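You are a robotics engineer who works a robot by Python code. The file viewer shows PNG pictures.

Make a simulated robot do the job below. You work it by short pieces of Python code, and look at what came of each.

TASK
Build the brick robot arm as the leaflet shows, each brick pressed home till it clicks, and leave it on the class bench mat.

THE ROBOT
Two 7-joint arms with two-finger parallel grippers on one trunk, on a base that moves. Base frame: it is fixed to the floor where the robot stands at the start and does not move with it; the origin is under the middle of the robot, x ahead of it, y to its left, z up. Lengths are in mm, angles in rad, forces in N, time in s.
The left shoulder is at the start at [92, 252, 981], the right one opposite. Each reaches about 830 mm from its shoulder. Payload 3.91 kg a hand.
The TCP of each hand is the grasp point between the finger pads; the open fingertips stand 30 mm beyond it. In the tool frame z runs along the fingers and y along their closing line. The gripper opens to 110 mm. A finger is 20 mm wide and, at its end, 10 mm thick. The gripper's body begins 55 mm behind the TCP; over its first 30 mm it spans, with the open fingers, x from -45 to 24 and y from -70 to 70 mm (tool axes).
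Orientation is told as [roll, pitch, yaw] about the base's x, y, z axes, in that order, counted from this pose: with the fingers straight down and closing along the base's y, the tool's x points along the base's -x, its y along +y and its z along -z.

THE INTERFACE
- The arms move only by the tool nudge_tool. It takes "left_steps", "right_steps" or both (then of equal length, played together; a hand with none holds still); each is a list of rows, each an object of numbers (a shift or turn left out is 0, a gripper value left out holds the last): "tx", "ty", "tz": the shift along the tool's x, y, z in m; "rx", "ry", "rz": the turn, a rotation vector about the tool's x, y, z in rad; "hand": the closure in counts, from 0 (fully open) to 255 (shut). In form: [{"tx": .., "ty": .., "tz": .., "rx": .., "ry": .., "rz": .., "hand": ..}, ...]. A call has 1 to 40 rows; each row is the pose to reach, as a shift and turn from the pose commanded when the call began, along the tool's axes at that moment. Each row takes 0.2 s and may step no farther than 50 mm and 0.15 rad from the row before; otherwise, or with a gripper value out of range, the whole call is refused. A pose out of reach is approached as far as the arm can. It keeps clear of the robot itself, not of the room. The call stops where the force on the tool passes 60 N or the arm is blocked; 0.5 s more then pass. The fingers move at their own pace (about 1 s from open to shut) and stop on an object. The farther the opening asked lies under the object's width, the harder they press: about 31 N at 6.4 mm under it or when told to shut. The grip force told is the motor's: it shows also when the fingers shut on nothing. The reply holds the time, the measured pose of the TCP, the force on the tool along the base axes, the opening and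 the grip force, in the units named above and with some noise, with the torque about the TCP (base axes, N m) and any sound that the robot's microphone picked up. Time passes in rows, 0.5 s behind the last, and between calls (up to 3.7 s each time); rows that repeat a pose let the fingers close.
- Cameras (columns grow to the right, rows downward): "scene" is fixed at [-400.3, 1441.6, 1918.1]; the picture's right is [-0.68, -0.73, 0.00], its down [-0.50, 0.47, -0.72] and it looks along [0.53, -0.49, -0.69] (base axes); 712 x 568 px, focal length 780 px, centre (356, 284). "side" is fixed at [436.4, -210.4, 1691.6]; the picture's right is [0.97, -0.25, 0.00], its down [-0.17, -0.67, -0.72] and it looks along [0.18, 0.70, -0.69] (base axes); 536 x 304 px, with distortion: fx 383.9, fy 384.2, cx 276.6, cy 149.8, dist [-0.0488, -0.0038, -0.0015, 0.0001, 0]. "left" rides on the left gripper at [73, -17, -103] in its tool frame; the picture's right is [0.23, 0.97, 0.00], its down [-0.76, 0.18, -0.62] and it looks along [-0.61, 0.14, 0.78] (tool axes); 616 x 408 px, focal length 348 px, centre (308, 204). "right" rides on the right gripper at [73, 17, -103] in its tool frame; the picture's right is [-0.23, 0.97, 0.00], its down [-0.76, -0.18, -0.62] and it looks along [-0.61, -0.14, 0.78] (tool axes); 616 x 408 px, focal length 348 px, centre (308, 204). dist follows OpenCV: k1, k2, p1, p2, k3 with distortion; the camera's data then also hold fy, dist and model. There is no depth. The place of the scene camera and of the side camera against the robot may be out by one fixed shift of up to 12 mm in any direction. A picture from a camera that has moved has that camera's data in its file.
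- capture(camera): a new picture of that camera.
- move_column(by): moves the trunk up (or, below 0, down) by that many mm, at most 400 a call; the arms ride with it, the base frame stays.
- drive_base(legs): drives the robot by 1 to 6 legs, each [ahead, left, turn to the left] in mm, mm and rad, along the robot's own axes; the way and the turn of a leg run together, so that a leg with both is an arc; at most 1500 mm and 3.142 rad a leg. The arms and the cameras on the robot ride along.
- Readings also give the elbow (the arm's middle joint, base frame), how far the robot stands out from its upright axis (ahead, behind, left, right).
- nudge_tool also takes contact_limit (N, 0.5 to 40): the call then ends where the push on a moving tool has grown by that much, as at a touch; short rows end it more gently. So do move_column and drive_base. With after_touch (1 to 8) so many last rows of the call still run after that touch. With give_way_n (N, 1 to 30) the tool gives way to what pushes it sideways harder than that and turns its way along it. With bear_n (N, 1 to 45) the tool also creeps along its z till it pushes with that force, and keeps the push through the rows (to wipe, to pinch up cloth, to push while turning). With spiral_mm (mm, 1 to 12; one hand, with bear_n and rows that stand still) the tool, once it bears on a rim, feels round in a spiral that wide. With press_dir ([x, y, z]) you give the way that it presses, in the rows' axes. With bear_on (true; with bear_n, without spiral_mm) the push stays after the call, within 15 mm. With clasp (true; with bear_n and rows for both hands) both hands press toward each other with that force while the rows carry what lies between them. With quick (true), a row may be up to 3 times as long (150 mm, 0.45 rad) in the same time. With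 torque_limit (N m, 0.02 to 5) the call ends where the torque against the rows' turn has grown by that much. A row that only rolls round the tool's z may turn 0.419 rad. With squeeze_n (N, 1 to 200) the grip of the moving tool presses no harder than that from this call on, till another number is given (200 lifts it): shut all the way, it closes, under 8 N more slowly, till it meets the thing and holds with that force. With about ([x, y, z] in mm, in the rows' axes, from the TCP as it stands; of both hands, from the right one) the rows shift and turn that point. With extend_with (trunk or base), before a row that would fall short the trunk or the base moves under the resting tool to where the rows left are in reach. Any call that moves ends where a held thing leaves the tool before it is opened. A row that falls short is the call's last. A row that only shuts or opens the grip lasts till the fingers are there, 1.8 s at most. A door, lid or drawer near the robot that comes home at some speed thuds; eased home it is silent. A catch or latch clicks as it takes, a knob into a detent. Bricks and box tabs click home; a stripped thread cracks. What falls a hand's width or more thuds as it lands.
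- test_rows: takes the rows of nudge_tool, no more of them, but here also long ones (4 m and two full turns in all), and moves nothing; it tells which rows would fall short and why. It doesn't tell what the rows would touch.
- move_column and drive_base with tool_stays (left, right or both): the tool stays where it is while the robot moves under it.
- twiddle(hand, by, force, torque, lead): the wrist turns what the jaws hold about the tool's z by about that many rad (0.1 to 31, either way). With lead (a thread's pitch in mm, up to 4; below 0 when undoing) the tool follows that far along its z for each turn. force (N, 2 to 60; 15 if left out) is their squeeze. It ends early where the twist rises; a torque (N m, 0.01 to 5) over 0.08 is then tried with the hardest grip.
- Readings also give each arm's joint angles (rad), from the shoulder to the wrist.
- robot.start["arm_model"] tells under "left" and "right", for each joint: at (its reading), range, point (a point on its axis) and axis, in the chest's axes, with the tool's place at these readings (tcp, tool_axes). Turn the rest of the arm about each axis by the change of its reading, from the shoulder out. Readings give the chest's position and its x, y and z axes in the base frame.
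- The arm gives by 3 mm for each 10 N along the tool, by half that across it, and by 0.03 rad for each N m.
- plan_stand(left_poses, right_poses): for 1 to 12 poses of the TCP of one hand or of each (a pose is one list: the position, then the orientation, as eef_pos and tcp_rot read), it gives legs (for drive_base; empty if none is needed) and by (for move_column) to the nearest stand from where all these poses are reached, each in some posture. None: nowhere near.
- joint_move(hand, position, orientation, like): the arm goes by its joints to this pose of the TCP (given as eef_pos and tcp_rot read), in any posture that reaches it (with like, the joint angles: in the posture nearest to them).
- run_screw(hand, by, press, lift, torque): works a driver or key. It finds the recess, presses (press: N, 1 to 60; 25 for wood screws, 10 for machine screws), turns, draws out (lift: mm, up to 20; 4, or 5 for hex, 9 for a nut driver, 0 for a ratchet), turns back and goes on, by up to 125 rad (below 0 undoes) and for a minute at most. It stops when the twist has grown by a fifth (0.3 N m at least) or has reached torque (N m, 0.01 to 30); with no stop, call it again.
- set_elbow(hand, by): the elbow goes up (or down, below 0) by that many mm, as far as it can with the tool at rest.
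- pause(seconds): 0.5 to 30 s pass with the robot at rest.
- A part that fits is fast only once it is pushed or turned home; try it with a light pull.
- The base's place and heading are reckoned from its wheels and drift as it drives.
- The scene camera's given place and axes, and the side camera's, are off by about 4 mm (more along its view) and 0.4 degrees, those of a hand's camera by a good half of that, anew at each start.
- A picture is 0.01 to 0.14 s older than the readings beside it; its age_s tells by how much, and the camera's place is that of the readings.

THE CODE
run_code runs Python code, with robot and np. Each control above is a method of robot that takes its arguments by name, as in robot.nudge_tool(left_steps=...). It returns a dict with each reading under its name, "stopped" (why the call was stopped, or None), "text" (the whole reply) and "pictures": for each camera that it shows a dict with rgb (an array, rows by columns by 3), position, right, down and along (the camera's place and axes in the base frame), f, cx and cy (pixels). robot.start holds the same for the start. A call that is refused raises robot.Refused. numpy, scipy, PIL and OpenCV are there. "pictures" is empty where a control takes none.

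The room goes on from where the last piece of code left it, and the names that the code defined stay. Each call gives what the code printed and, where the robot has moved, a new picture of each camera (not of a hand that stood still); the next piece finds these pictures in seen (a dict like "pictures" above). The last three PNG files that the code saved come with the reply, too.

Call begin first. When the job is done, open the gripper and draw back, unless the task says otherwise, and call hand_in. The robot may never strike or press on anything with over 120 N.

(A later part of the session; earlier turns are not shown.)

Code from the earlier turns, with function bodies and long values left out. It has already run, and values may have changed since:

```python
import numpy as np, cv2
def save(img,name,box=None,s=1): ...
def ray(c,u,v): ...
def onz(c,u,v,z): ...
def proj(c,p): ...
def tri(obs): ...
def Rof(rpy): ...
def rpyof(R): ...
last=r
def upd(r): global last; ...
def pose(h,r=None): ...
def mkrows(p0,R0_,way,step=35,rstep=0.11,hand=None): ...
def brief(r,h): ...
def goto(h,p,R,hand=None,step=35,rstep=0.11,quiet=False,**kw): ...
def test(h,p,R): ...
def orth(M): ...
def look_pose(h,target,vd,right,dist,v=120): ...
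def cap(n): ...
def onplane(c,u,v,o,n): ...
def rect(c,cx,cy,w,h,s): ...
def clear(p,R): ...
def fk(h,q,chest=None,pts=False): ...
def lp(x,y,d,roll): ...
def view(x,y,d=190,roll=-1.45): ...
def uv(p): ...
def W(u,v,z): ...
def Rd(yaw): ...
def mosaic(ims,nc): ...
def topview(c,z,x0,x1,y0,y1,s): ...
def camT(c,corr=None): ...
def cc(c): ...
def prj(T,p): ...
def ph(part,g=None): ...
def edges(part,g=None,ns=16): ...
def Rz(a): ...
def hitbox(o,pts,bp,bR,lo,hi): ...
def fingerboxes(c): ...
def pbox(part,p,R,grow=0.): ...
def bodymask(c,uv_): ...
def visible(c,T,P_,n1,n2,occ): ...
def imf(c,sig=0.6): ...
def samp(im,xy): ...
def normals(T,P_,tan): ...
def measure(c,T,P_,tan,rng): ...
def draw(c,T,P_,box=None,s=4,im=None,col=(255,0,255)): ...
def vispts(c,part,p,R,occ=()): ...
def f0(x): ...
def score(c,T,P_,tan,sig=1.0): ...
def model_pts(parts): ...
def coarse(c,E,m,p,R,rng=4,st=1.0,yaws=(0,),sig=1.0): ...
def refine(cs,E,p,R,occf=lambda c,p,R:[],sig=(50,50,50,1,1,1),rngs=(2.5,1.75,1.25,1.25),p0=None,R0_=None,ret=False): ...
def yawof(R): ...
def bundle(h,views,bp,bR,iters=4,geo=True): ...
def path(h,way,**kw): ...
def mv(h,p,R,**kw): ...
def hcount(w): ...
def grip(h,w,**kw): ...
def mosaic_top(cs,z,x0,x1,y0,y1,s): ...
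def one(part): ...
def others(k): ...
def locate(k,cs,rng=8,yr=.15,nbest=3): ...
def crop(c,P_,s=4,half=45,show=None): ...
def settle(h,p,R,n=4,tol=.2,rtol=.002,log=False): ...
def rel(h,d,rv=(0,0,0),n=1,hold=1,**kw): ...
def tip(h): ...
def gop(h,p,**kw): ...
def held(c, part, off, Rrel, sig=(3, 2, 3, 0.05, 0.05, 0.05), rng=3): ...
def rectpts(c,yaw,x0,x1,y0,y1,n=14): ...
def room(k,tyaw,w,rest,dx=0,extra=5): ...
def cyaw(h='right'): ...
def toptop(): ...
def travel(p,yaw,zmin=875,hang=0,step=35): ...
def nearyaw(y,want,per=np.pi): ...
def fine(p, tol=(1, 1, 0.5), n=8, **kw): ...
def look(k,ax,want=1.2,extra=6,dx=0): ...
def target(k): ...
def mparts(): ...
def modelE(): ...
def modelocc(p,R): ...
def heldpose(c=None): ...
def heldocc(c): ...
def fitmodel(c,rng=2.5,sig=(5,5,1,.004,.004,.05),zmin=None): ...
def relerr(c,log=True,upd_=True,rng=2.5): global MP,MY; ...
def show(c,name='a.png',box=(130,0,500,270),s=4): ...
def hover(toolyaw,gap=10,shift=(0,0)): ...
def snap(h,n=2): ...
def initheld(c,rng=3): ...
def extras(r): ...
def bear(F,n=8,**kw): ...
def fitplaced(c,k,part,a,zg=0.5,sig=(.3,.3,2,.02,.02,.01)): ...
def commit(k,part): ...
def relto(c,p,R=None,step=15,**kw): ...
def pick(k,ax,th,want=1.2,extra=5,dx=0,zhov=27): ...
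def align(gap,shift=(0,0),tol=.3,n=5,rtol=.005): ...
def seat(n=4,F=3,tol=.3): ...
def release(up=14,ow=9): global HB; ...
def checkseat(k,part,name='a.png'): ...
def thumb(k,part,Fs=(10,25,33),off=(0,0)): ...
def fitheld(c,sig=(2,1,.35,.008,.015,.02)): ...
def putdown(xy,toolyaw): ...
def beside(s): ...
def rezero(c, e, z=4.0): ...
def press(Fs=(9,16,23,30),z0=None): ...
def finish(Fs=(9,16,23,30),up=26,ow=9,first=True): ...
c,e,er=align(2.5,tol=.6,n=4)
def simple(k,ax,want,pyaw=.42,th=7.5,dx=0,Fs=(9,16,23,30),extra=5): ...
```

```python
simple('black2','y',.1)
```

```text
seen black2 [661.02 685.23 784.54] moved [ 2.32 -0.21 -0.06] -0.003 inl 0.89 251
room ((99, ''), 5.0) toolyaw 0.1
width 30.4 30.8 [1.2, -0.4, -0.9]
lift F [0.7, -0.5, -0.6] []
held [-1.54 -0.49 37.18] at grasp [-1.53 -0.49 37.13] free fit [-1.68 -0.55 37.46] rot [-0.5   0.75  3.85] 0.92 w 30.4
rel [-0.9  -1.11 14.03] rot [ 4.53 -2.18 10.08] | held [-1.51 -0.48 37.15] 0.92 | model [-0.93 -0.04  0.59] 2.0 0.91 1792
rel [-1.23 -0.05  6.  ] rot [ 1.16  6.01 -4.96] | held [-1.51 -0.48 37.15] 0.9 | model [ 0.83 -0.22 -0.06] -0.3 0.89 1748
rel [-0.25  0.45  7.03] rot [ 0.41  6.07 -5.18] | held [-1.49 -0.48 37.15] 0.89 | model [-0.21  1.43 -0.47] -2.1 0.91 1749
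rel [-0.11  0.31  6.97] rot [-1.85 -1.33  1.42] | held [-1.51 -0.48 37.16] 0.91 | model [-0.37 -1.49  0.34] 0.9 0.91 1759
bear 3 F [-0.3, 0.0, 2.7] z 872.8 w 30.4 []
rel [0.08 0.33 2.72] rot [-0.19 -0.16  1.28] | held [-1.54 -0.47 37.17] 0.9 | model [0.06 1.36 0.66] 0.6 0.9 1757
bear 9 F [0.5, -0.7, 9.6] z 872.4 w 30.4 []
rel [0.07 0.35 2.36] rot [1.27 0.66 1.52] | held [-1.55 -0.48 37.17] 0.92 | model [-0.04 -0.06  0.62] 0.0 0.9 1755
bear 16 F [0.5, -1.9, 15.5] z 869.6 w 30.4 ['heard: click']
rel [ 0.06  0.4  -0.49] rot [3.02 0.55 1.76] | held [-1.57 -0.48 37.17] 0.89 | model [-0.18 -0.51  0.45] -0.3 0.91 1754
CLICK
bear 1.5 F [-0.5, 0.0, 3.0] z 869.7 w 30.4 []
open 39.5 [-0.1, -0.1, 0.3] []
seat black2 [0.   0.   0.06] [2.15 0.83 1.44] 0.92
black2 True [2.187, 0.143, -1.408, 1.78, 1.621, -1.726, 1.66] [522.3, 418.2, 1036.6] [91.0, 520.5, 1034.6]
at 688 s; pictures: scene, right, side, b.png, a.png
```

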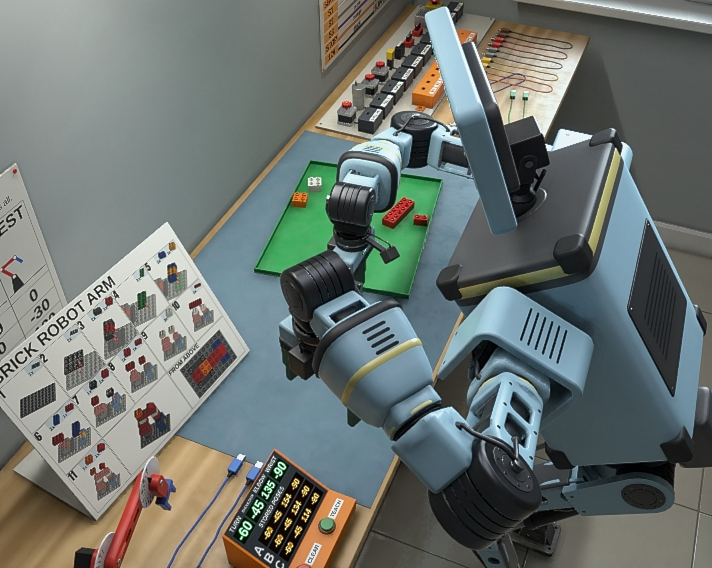

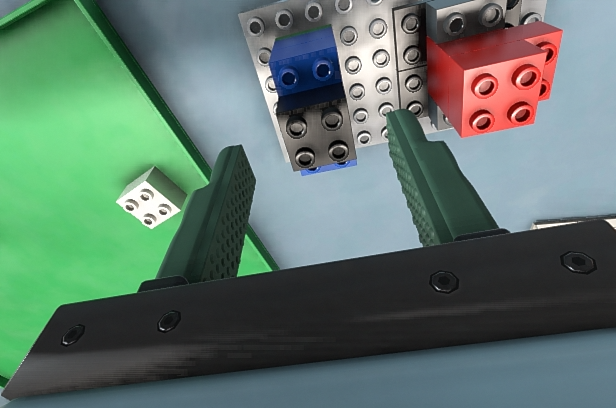

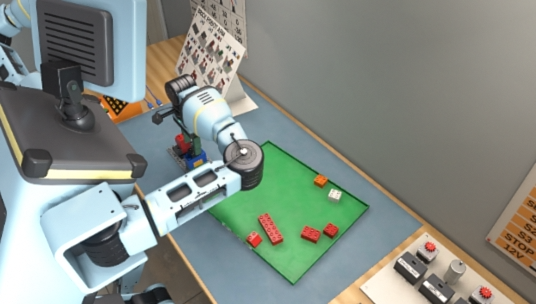

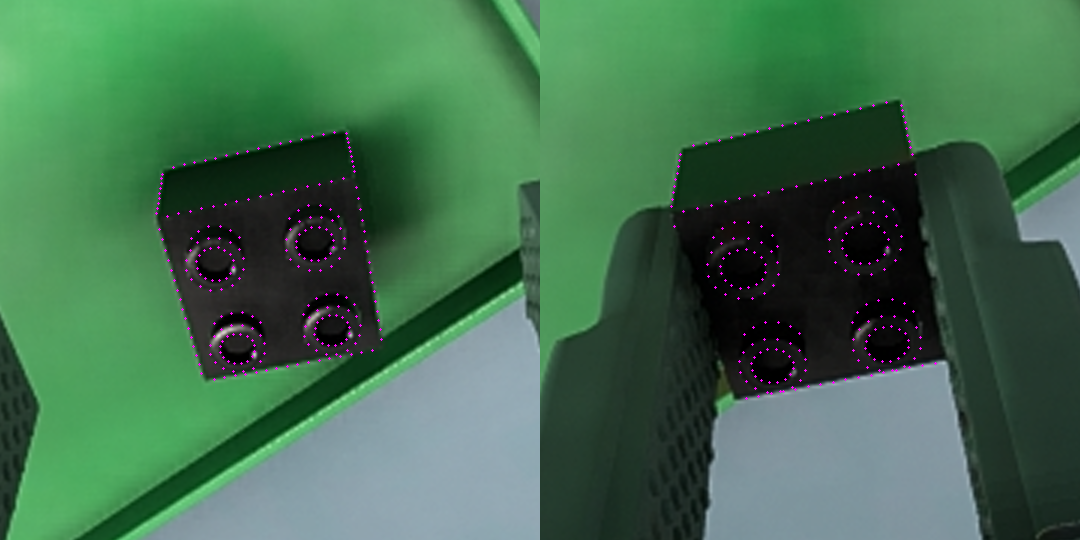

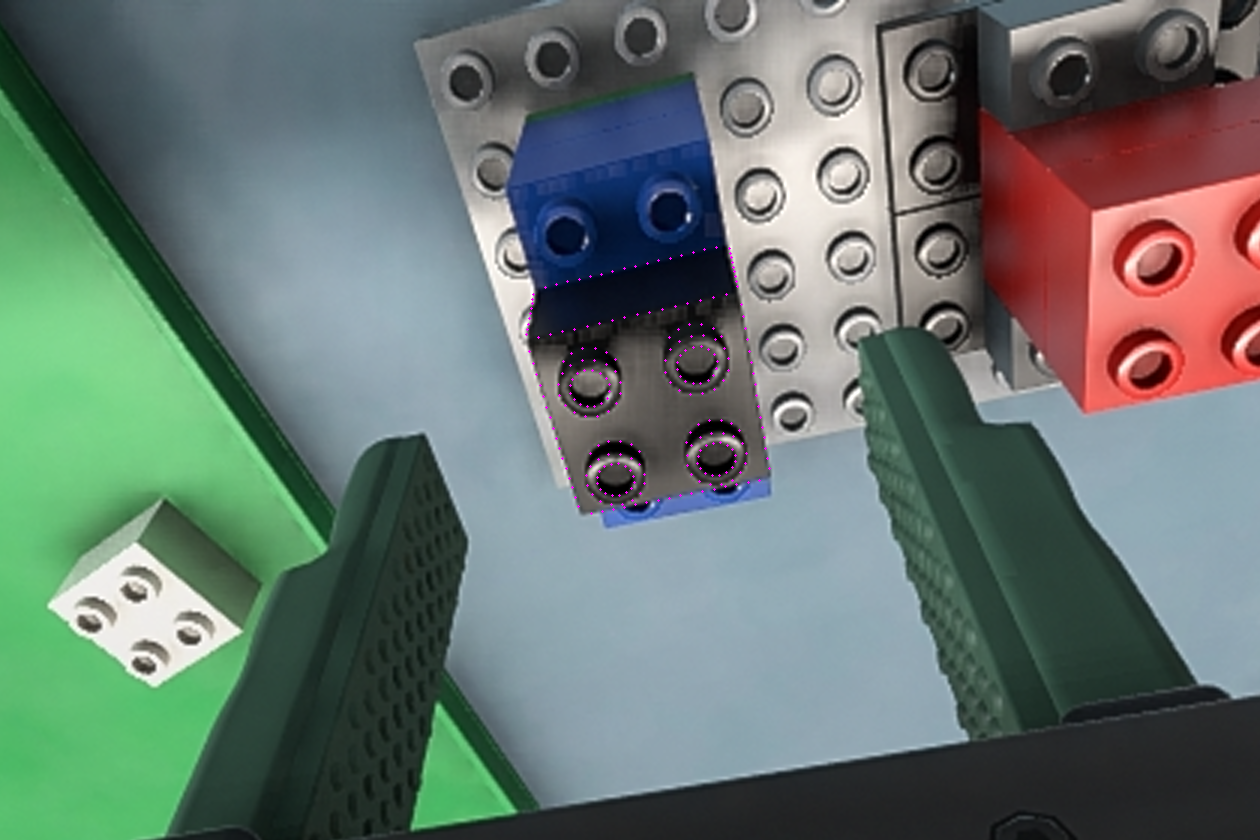

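```python
simple('red3a','y',2.43,pyaw=1.99,dx=-7)
```

```text
seen red3a [680.15 340.1  784.64] moved [-1.55 -0.54  0.04] -0.002 inl 0.93 344
room ((23.1, 'red2a'), 43.5) toolyaw 2.43
width 30.4 30.9 [0.0, 0.5, -1.0]
lift F [-0.4, -0.4, -0.3] []
held [ 6.33 -0.43 36.89] at grasp [ 6.37 -0.39 36.9 ] free fit [ 6.36 -0.36 36.84] rot [-1.24 -1.14  1.1 ] 0.93 w 30.4
rel [-0.73 -1.   13.02] rot [-3.43  1.93 -5.9 ] | held [ 6.31 -0.47 36.91] 0.93 | model [ 1.16  1.2  -0.22] 1.4 0.91 913
rel [0.12 0.41 6.11] rot [3.43 5.35 2.94] | held [ 6.35 -0.47 36.89] 0.92 | model [-0.9  -0.82 -0.28] -0.4 0.9 885
bear 3 F [-1.2, -0.7, 2.7] z 892.0 w 30.4 []
rel [-0.    0.1   3.37] rot [4.95 4.63 2.03] | held [ 6.36 -0.47 36.88] 0.92 | model [0.55 0.27 0.03] -1.5 0.9 879
bear 9 F [0.3, -0.4, 8.4] z 891.6 w 30.4 []
rel [-0.03  0.11  2.99] rot [6.55 5.67 1.24] | held [ 6.37 -0.47 36.87] 0.92 | model [0.03 0.03 0.04] 0.2 0.9 879
bear 16 F [0.6, -1.6, 16.5] z 888.7 w 30.4 ['heard: click']
rel [-0.03  0.13 -0.11] rot [7.12 7.04 1.42] | held [ 6.36 -0.48 36.88] 0.93 | model [-0.3  -0.63 -0.57] -0.1 0.91 879
CLICK
bear 1.5 F [0.3, 0.4, 1.4] z 888.8 w 30.4 []
open 39.7 [-0.3, 0.0, -0.1] []
seat red3a [ 0.    0.01 -0.19] [-11.19   5.15   3.82] 0.9
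red3a True [2.248, -0.094, -1.417, 1.508, 1.63, -1.721, 0.054] [480.4, 485.6, 1054.7] [91.3, 519.0, 1036.8]
at 721 s; pictures: scene, right, side, b.png, a.png
```

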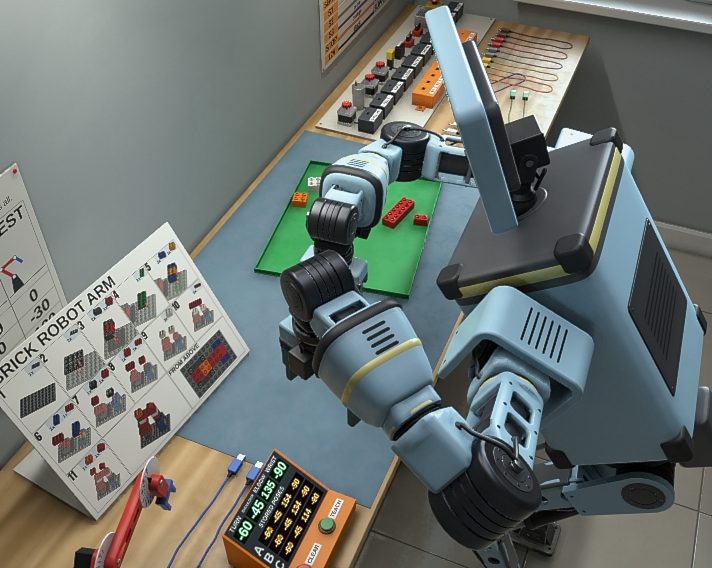

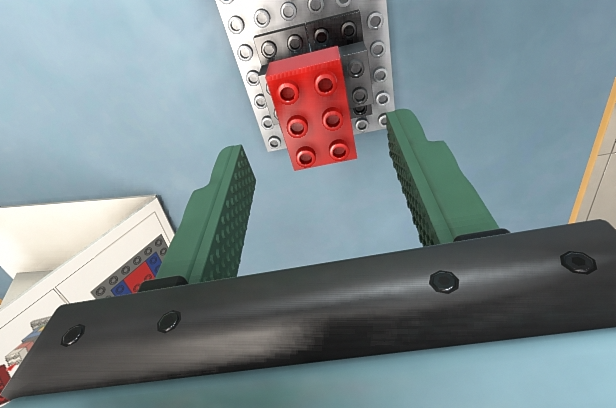

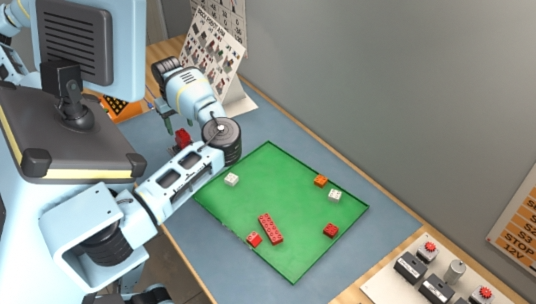

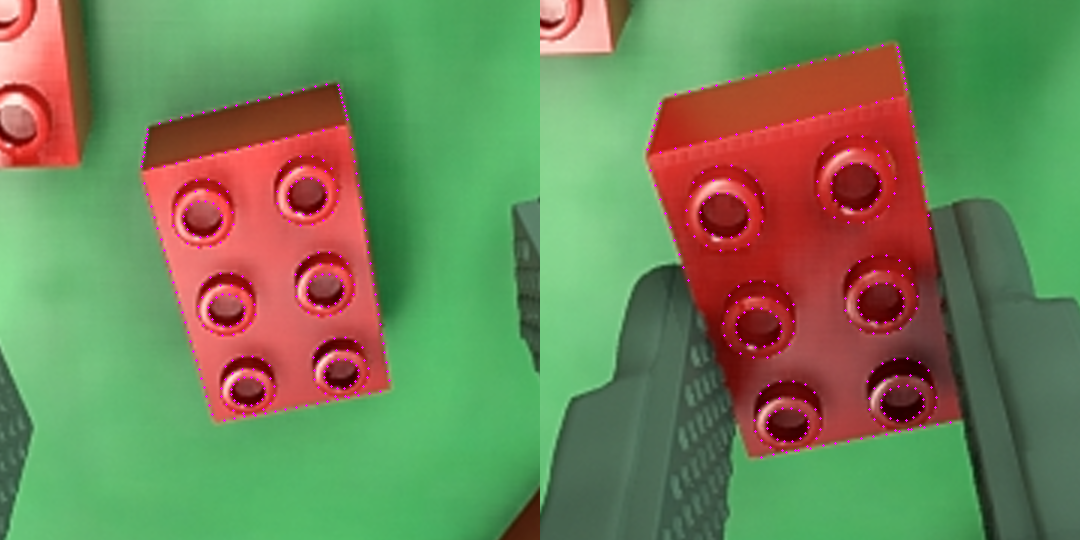

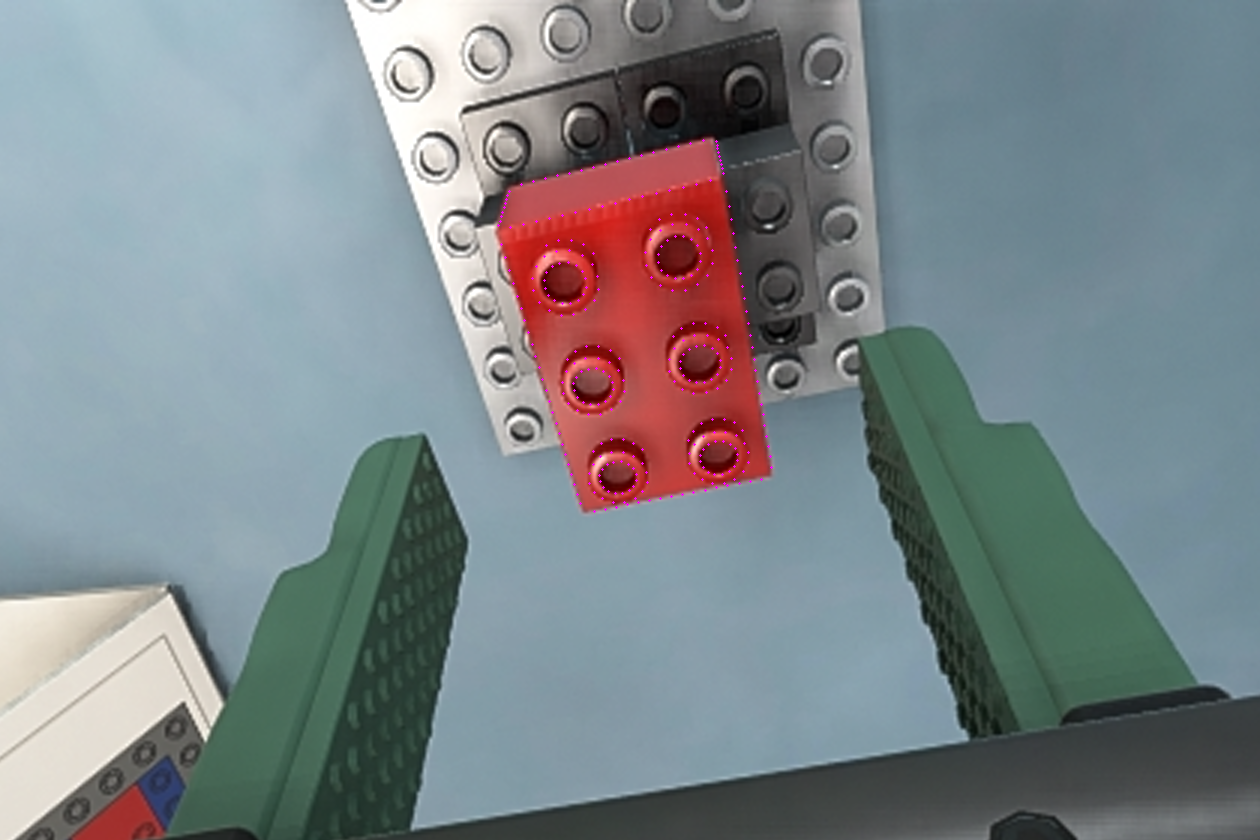

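```python
simple('red2a','x',2.22)
```

```text
seen red2a [738.5  337.19 784.59] moved [-1.33 -1.57 -0.01] 0.002 inl 0.93 251
room ((74.9, 'white_a'), 8.9) toolyaw 2.23
width 30.6 31.0 [0.2, 0.3, 0.4]
lift F [-0.2, -0.8, -0.8] []
held [ 0.62 -0.51 37.97] at grasp [ 0.69 -0.52 37.96] free fit [ 0.58 -0.49 38.  ] rot [3.28 0.38 1.  ] 0.93 w 30.6
rel [-2.11 -1.84 12.47] rot [-0.78 -6.21 -3.21] | held [ 0.71 -0.49 37.93] 0.92 | model [ 0.09  0.5  -0.19] 0.5 0.92 1800
rel [-0.53  0.46  6.3 ] rot [-0.59 -6.86 -3.78] | held [ 0.71 -0.49 37.93] 0.91 | model [-0.7  -0.6  -0.09] 0.8 0.91 1713
rel [-0.13 -0.4   7.32] rot [ 0.54 -7.26 -4.08] | held [ 0.67 -0.48 37.94] 0.91 | model [ 1.4  -0.46 -1.06] 0.8 0.91 1730
bear 3 F [-0.1, -0.7, 4.2] z 893.4 w 30.6 []
rel [0.03 0.16 2.84] rot [ 0.36 -6.73 -1.22] | held [ 0.71 -0.49 37.93] 0.91 | model [ 0.38  0.88 -0.85] -4.0 0.9 1714
bear 9 F [-0.3, -0.9, 8.4] z 893.0 w 30.6 []
rel [0.05 0.19 2.4 ] rot [ 2.51 -5.73 -1.31] | held [ 0.67 -0.49 37.94] 0.9 | model [ 0.02  0.   -0.87] 0.0 0.89 1716
bear 16 F [0.4, -1.0, 15.0] z 888.8 w 30.6 ['heard: click']
rel [ 0.06  0.18 -0.43] rot [ 0.67 -4.17 -0.26] | held [ 0.71 -0.5  37.93] 0.91 | model [-0.46  0.34 -0.16] 1.4 0.9 1715
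CLICK
bear 1.5 F [0.7, 0.3, 2.7] z 888.8 w 30.6 []
open 39.5 [-0.9, 0.3, 0.0] []
seat red2a [-0.   -0.   -0.08] [ 1.81 -3.91 -0.41] 0.93
red2a True [2.231, 0.14, -1.431, 1.751, 1.669, -1.712, 1.642] [516.8, 417.4, 1058.5] [90.4, 519.2, 1044.4]
at 755 s; pictures: scene, right, side, b.png, a.png
```

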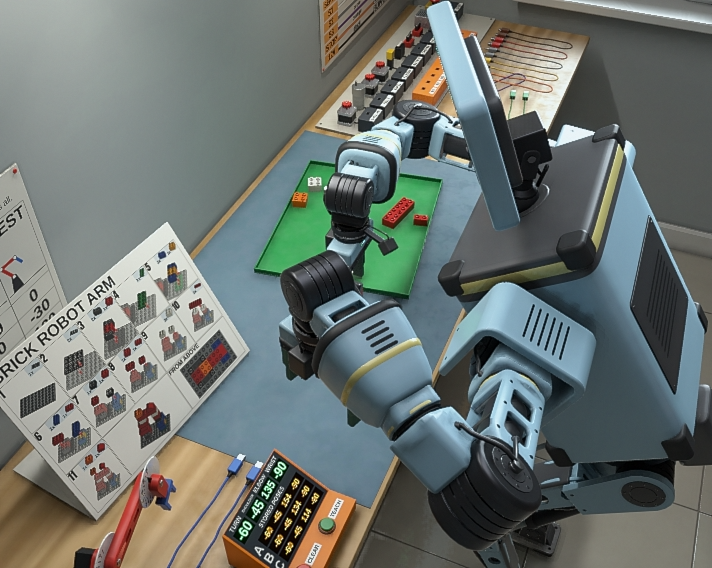

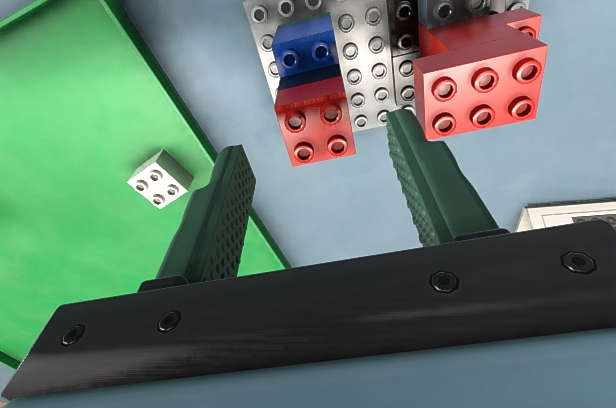

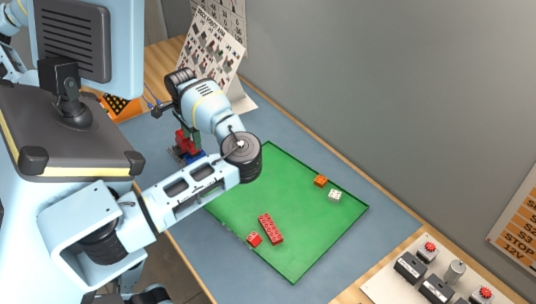

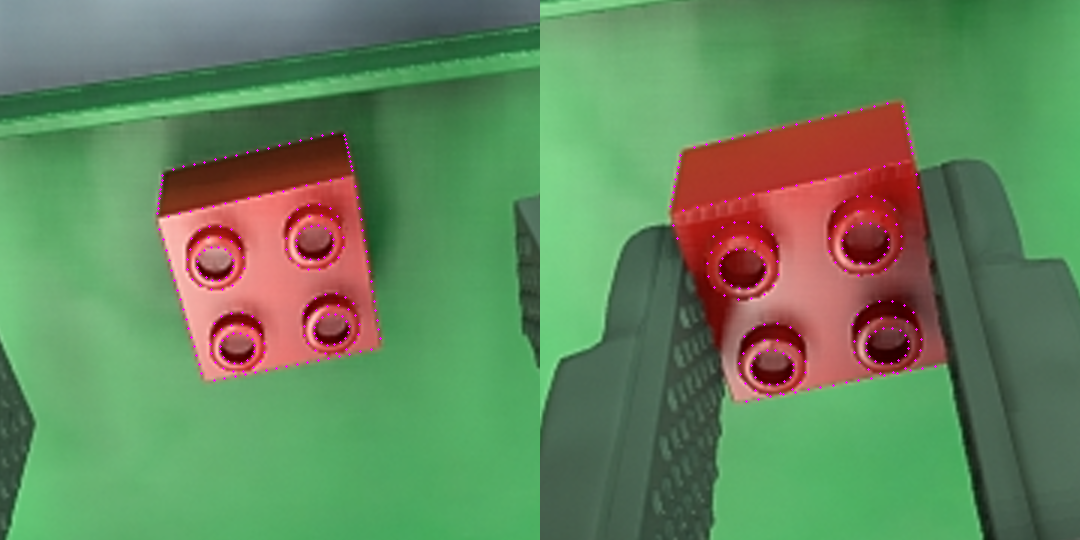

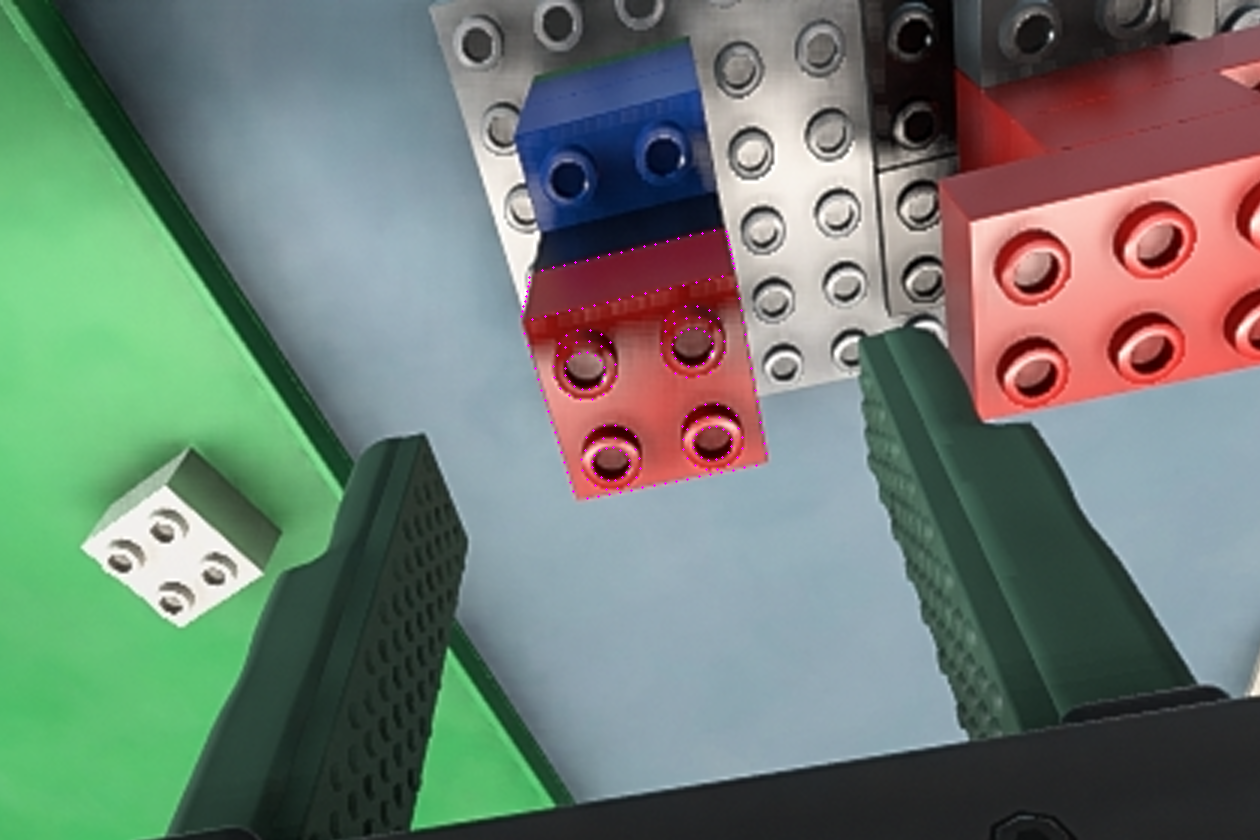

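```python
simple('white_b','y',2.35,pyaw=1.99,dx=-3)
```

```text
seen white_b [503.36 597.28 784.64] moved [0.83 1.24 0.04] -0.003 inl 0.99 251
room ((99, ''), 25.0) toolyaw 2.34
width 30.5 30.8 [0.3, 0.2, -0.1]
lift F [1.0, 0.4, -0.7] []
held [ 2.6  -0.48 36.9 ] at grasp [ 2.68 -0.44 36.9 ] free fit [ 2.6  -0.45 36.89] rot [-0.56  1.89  6.83] 0.92 w 30.5
rel [-0.57 -1.22 13.06] rot [-2.45 -4.27 10.77] | held [ 2.65 -0.47 36.9 ] 0.92 | model [-1.47 -1.56 -1.01] -0.5 0.91 1079
rel [ 1.21 -0.64  7.22] rot [ 5.58 -0.47 -7.02] | held [ 2.66 -0.46 36.9 ] 0.9 | model [ 1.45  1.09 -0.14] 1.5 0.92 1085
rel [-0.11  0.01  6.28] rot [ 4.58 -0.59  1.26] | held [ 2.66 -0.47 36.9 ] 0.92 | model [-0.67  1.38 -0.02] -1.4 0.91 1060
bear 3 F [1.1, 0.7, 2.6] z 910.7 w 30.5 []
rel [0.01 0.1  3.36] rot [5.35 0.08 0.67] | held [ 2.65 -0.47 36.9 ] 0.91 | model [ 0.54 -0.46 -0.14] 0.7 0.91 1045
bear 9 F [0.6, -0.4, 9.4] z 910.3 w 30.5 []
rel [0.04 0.09 3.03] rot [6.87 1.01 0.44] | held [ 2.65 -0.47 36.9 ] 0.91 | model [ 0.02  0.02 -0.23] 0.1 0.9 1042
bear 16 F [1.5, -2.8, 14.4] z 907.6 w 30.5 ['heard: click']
rel [ 0.07  0.17 -0.06] rot [3.59 6.49 0.4 ] | held [ 2.62 -0.46 36.89] 0.92 | model [-0.8   0.04 -0.77] 1.0 0.91 1032
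CLICK
bear 1.5 F [0.8, 0.4, 2.9] z 907.7 w 30.5 []
open 39.4 [0.8, 0.5, -0.3] []
seat white_b [0.   0.01 0.17] [-12.39   8.66   3.42] 0.95
white_b True [2.307, -0.061, -1.408, 1.529, 1.7, -1.726, 0.063] [487.5, 475.7, 1069.8] [91.1, 519.5, 1031.9]
at 788 s; pictures: scene, right, side, b.png, a.png
```

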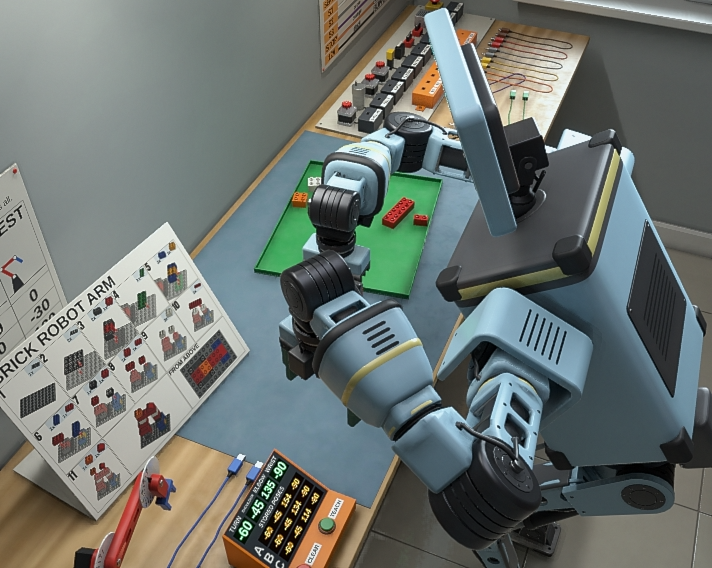

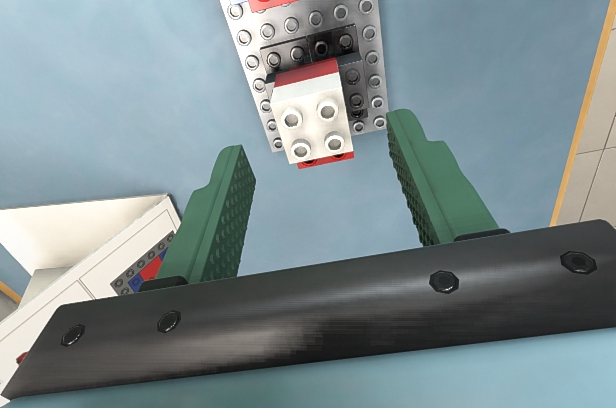

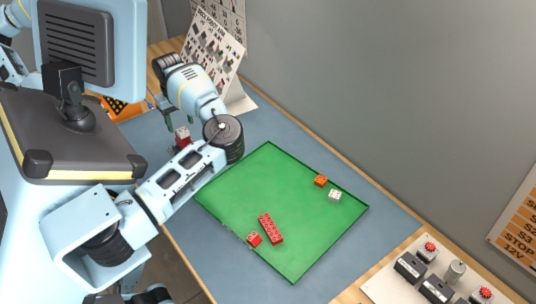

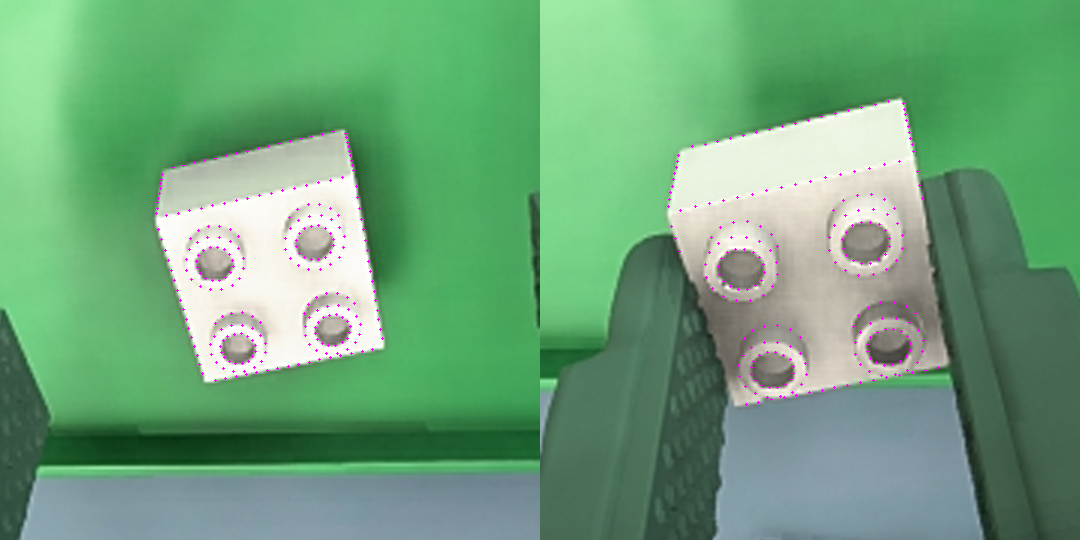

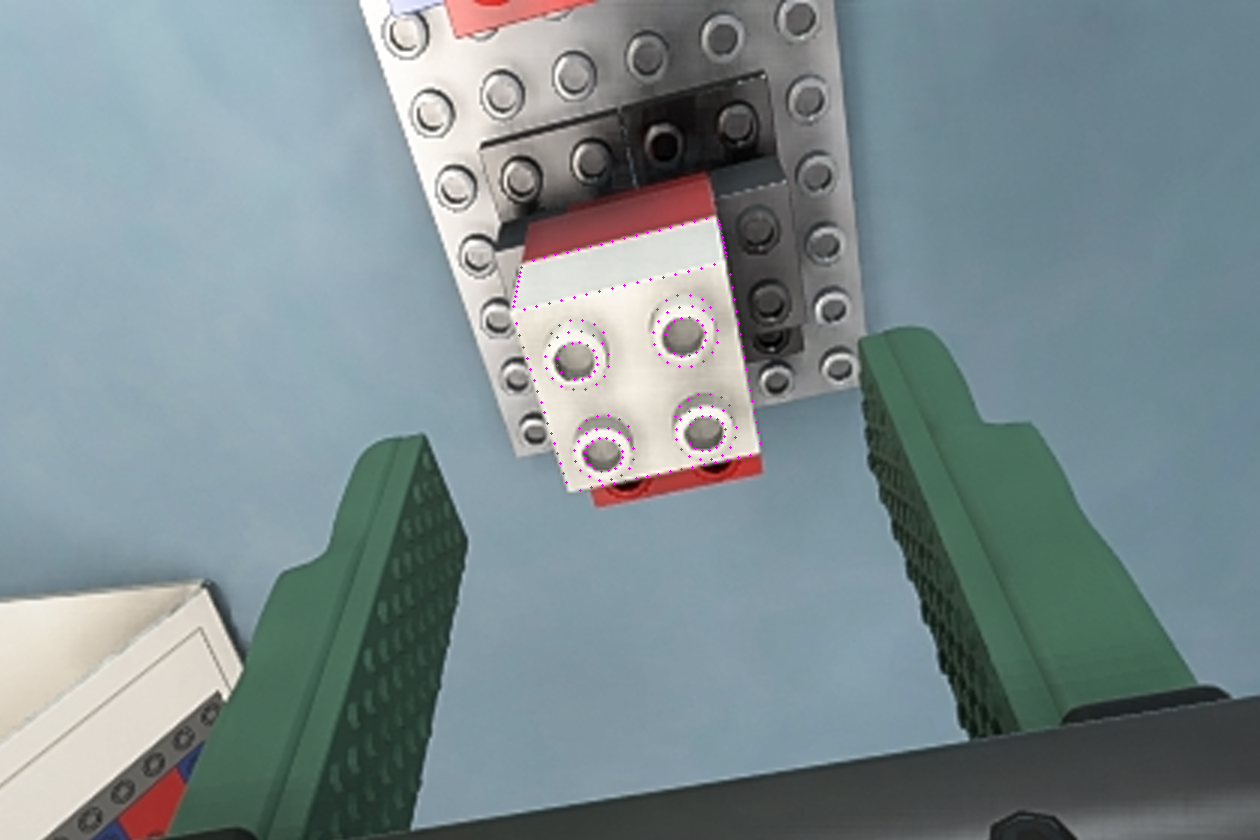

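```python
simple('white_a','y',.86)
```

```text
seen white_a [793.56 453.57 784.65] moved [0.31 0.43 0.05] -0.002 inl 0.99 251
room ((15.4, 'orange'), 20.9) toolyaw 0.86
width 30.8 31.2 [-0.9, -0.1, 0.2]
lift F [0.5, 0.0, 0.2] []
held [ 0.03 -0.54 40.25] at grasp [-0.03 -0.49 40.39] free fit [ 0.43 -0.4  39.42] rot [ 0.37 -1.92  0.8 ] 0.92 w 30.8
rel [-0.88 -0.26 11.82] rot [-5.47 -1.25  8.76] | held [-0.12 -0.55 40.28] 0.9 | model [-0.81 -0.05 -1.56] -4.4 0.9 1809
rel [0.06 1.09 7.34] rot [-5.78 -0.74 -0.65] | held [-0.11 -0.53 40.28] 0.89 | model [ 1.04  0.2  -0.57] 0.4 0.91 1795
rel [-0.5  -0.26  6.34] rot [-5.58 -1.42  0.02] | held [-0.11 -0.56 40.28] 0.91 | model [-0.33 -2.77  0.19] 1.4 0.9 1818
bear 3 F [0.7, -1.0, 2.8] z 914.2 w 30.8 []
rel [ 0.41 -0.04  3.76] rot [  0.36   0.3  -13.54] | held [-0.12 -0.57 40.28] 0.91 | model [ 0.77  2.25 -0.56] 12.2 0.69 1812
slide [0.2, -0.6, 2.9] []
rel [0.07 0.23 2.35] rot [-3.17 -1.63  0.6 ] | held [-0.12 -0.57 40.28] 0.91 | model [0.71 0.19 0.94] -14.3 0.91 1807
bear 9 F [-0.2, -0.4, 8.9] z 913.8 w 30.8 []
rel [0.08 0.23 1.97] rot [-2.57 -0.06  0.86] | held [-0.12 -0.57 40.28] 0.92 | model [0.   0.06 0.94] 0.2 0.91 1806
bear 16 F [-0.2, -1.6, 15.1] z 910.5 w 30.8 ['heard: click']
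rel [ 0.05  0.35 -0.92] rot [ 2.38 -1.09  0.65] | held [-0.13 -0.58 40.28] 0.93 | model [-1.46 -0.85 -0.77] -0.1 0.9 1804
CLICK
bear 1.5 F [0.7, -0.2, 1.9] z 910.5 w 30.8 []
open 39.5 [-0.6, -1.2, 0.8] []
seat white_a [-0.   -0.   -0.08] [ 6.16 -0.55  0.14] 0.95
white_a True [2.342, 0.14, -1.442, 1.738, 1.761, -1.691, 1.644] [518.0, 416.3, 1082.9] [92.9, 519.6, 1033.4]
at 824 s; pictures: scene, right, side, b.png, a.png
```

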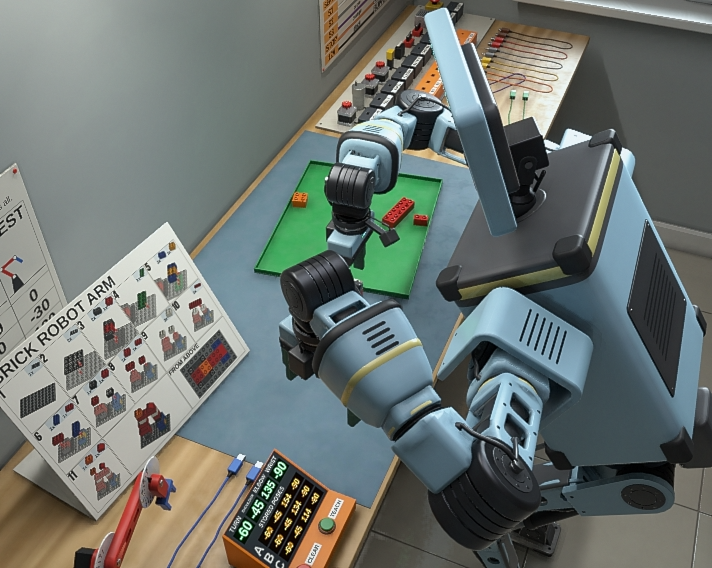

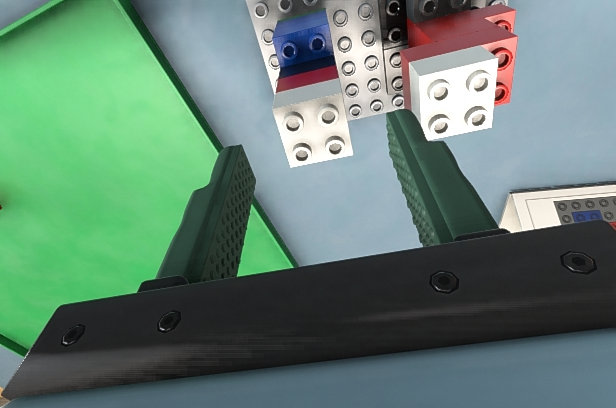

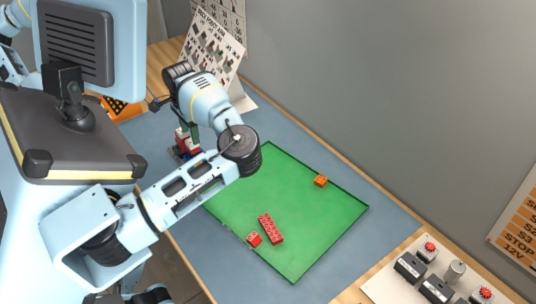

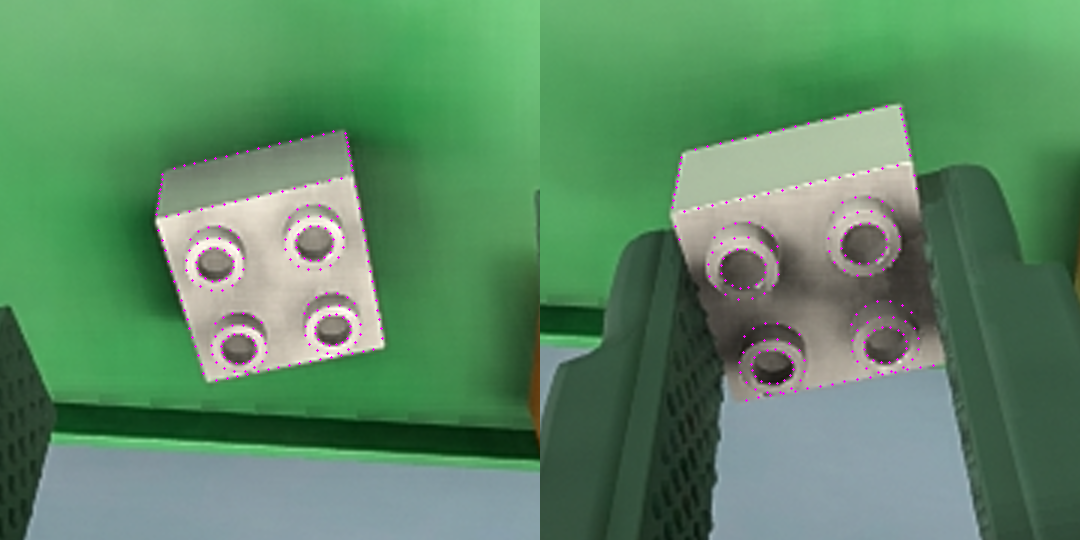

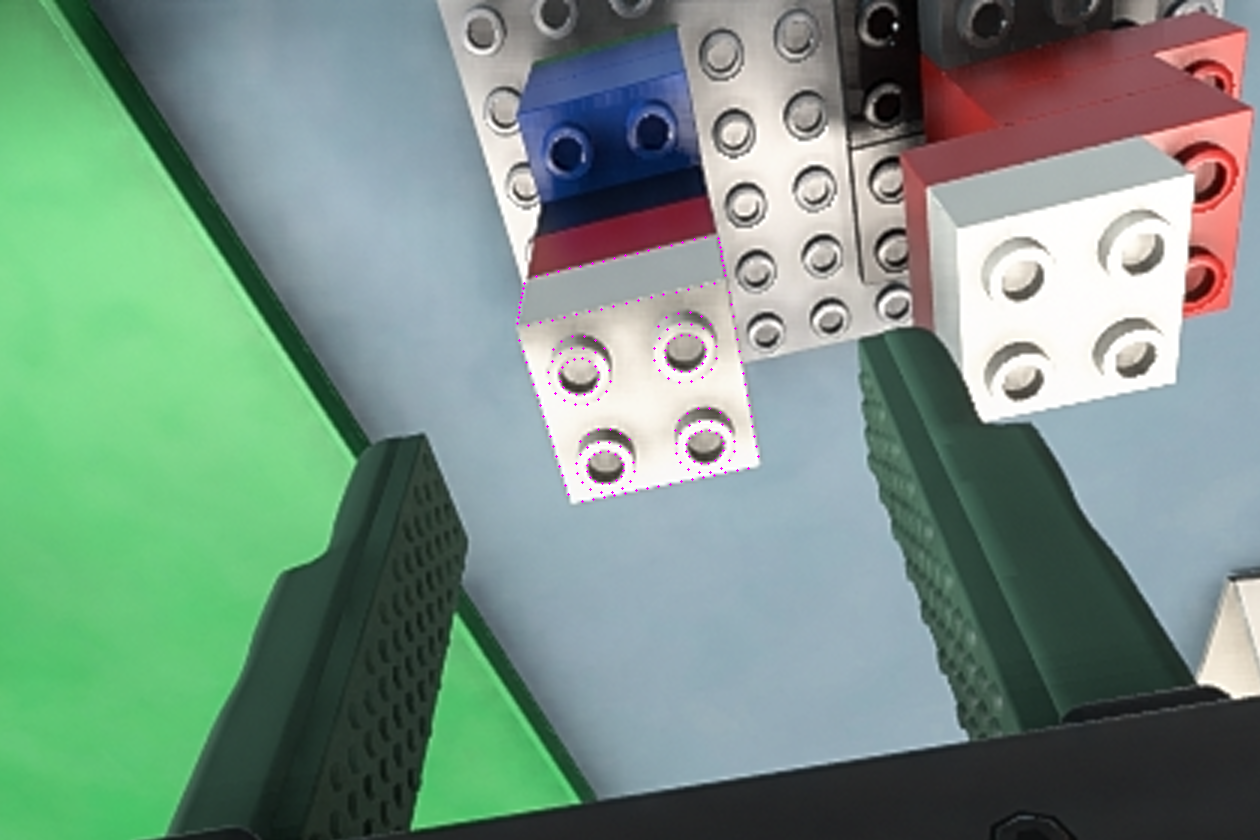

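```python
_relerr=relerr
def relerr(c,log=True,upd_=True,rng=2.5): return _relerr(c,log,upd_,max(rng,2.5) if rng else 0)
pick('red6','x',7.5,want=.23,extra=5)
hover(0.42,8)
c,e,er=align(2.5,tol=.6,n=5,rtol=.004);show(c,box=(100,0,540,270),s=3)
```

```text
seen red6 [576.49 385.85 784.75] moved [-0.34 -1.59  0.15] 0.001 inl 0.92 653
room ((36.8, 'slope'), 42.4) toolyaw 0.23
width 94.6 31.3 [-0.2, -0.6, -0.3]
lift F [-0.2, -0.3, 0.2] []
held [-0.03 -0.43 38.62] at grasp [ 0.06 -0.41 38.55] free fit [-0.07 -0.41 38.65] rot [ 2.39  2.52 -3.48] 0.92 w 94.6
rel [-0.73  0.11 12.66] rot [-2.79 -5.1   0.6 ] | held [-0.02 -0.42 38.6 ] 0.93 | model [-0.2  -0.52 -0.25] -0.9 0.88 1741
rel [0.14 0.55 5.88] rot [-2.45 -4.21  1.07] | held [-0.02 -0.41 38.6 ] 0.93 | model [-0.15  1.31 -1.18] -0.6 0.88 1679
at 845 s; pictures: scene, right, side, b.png, a.png
```

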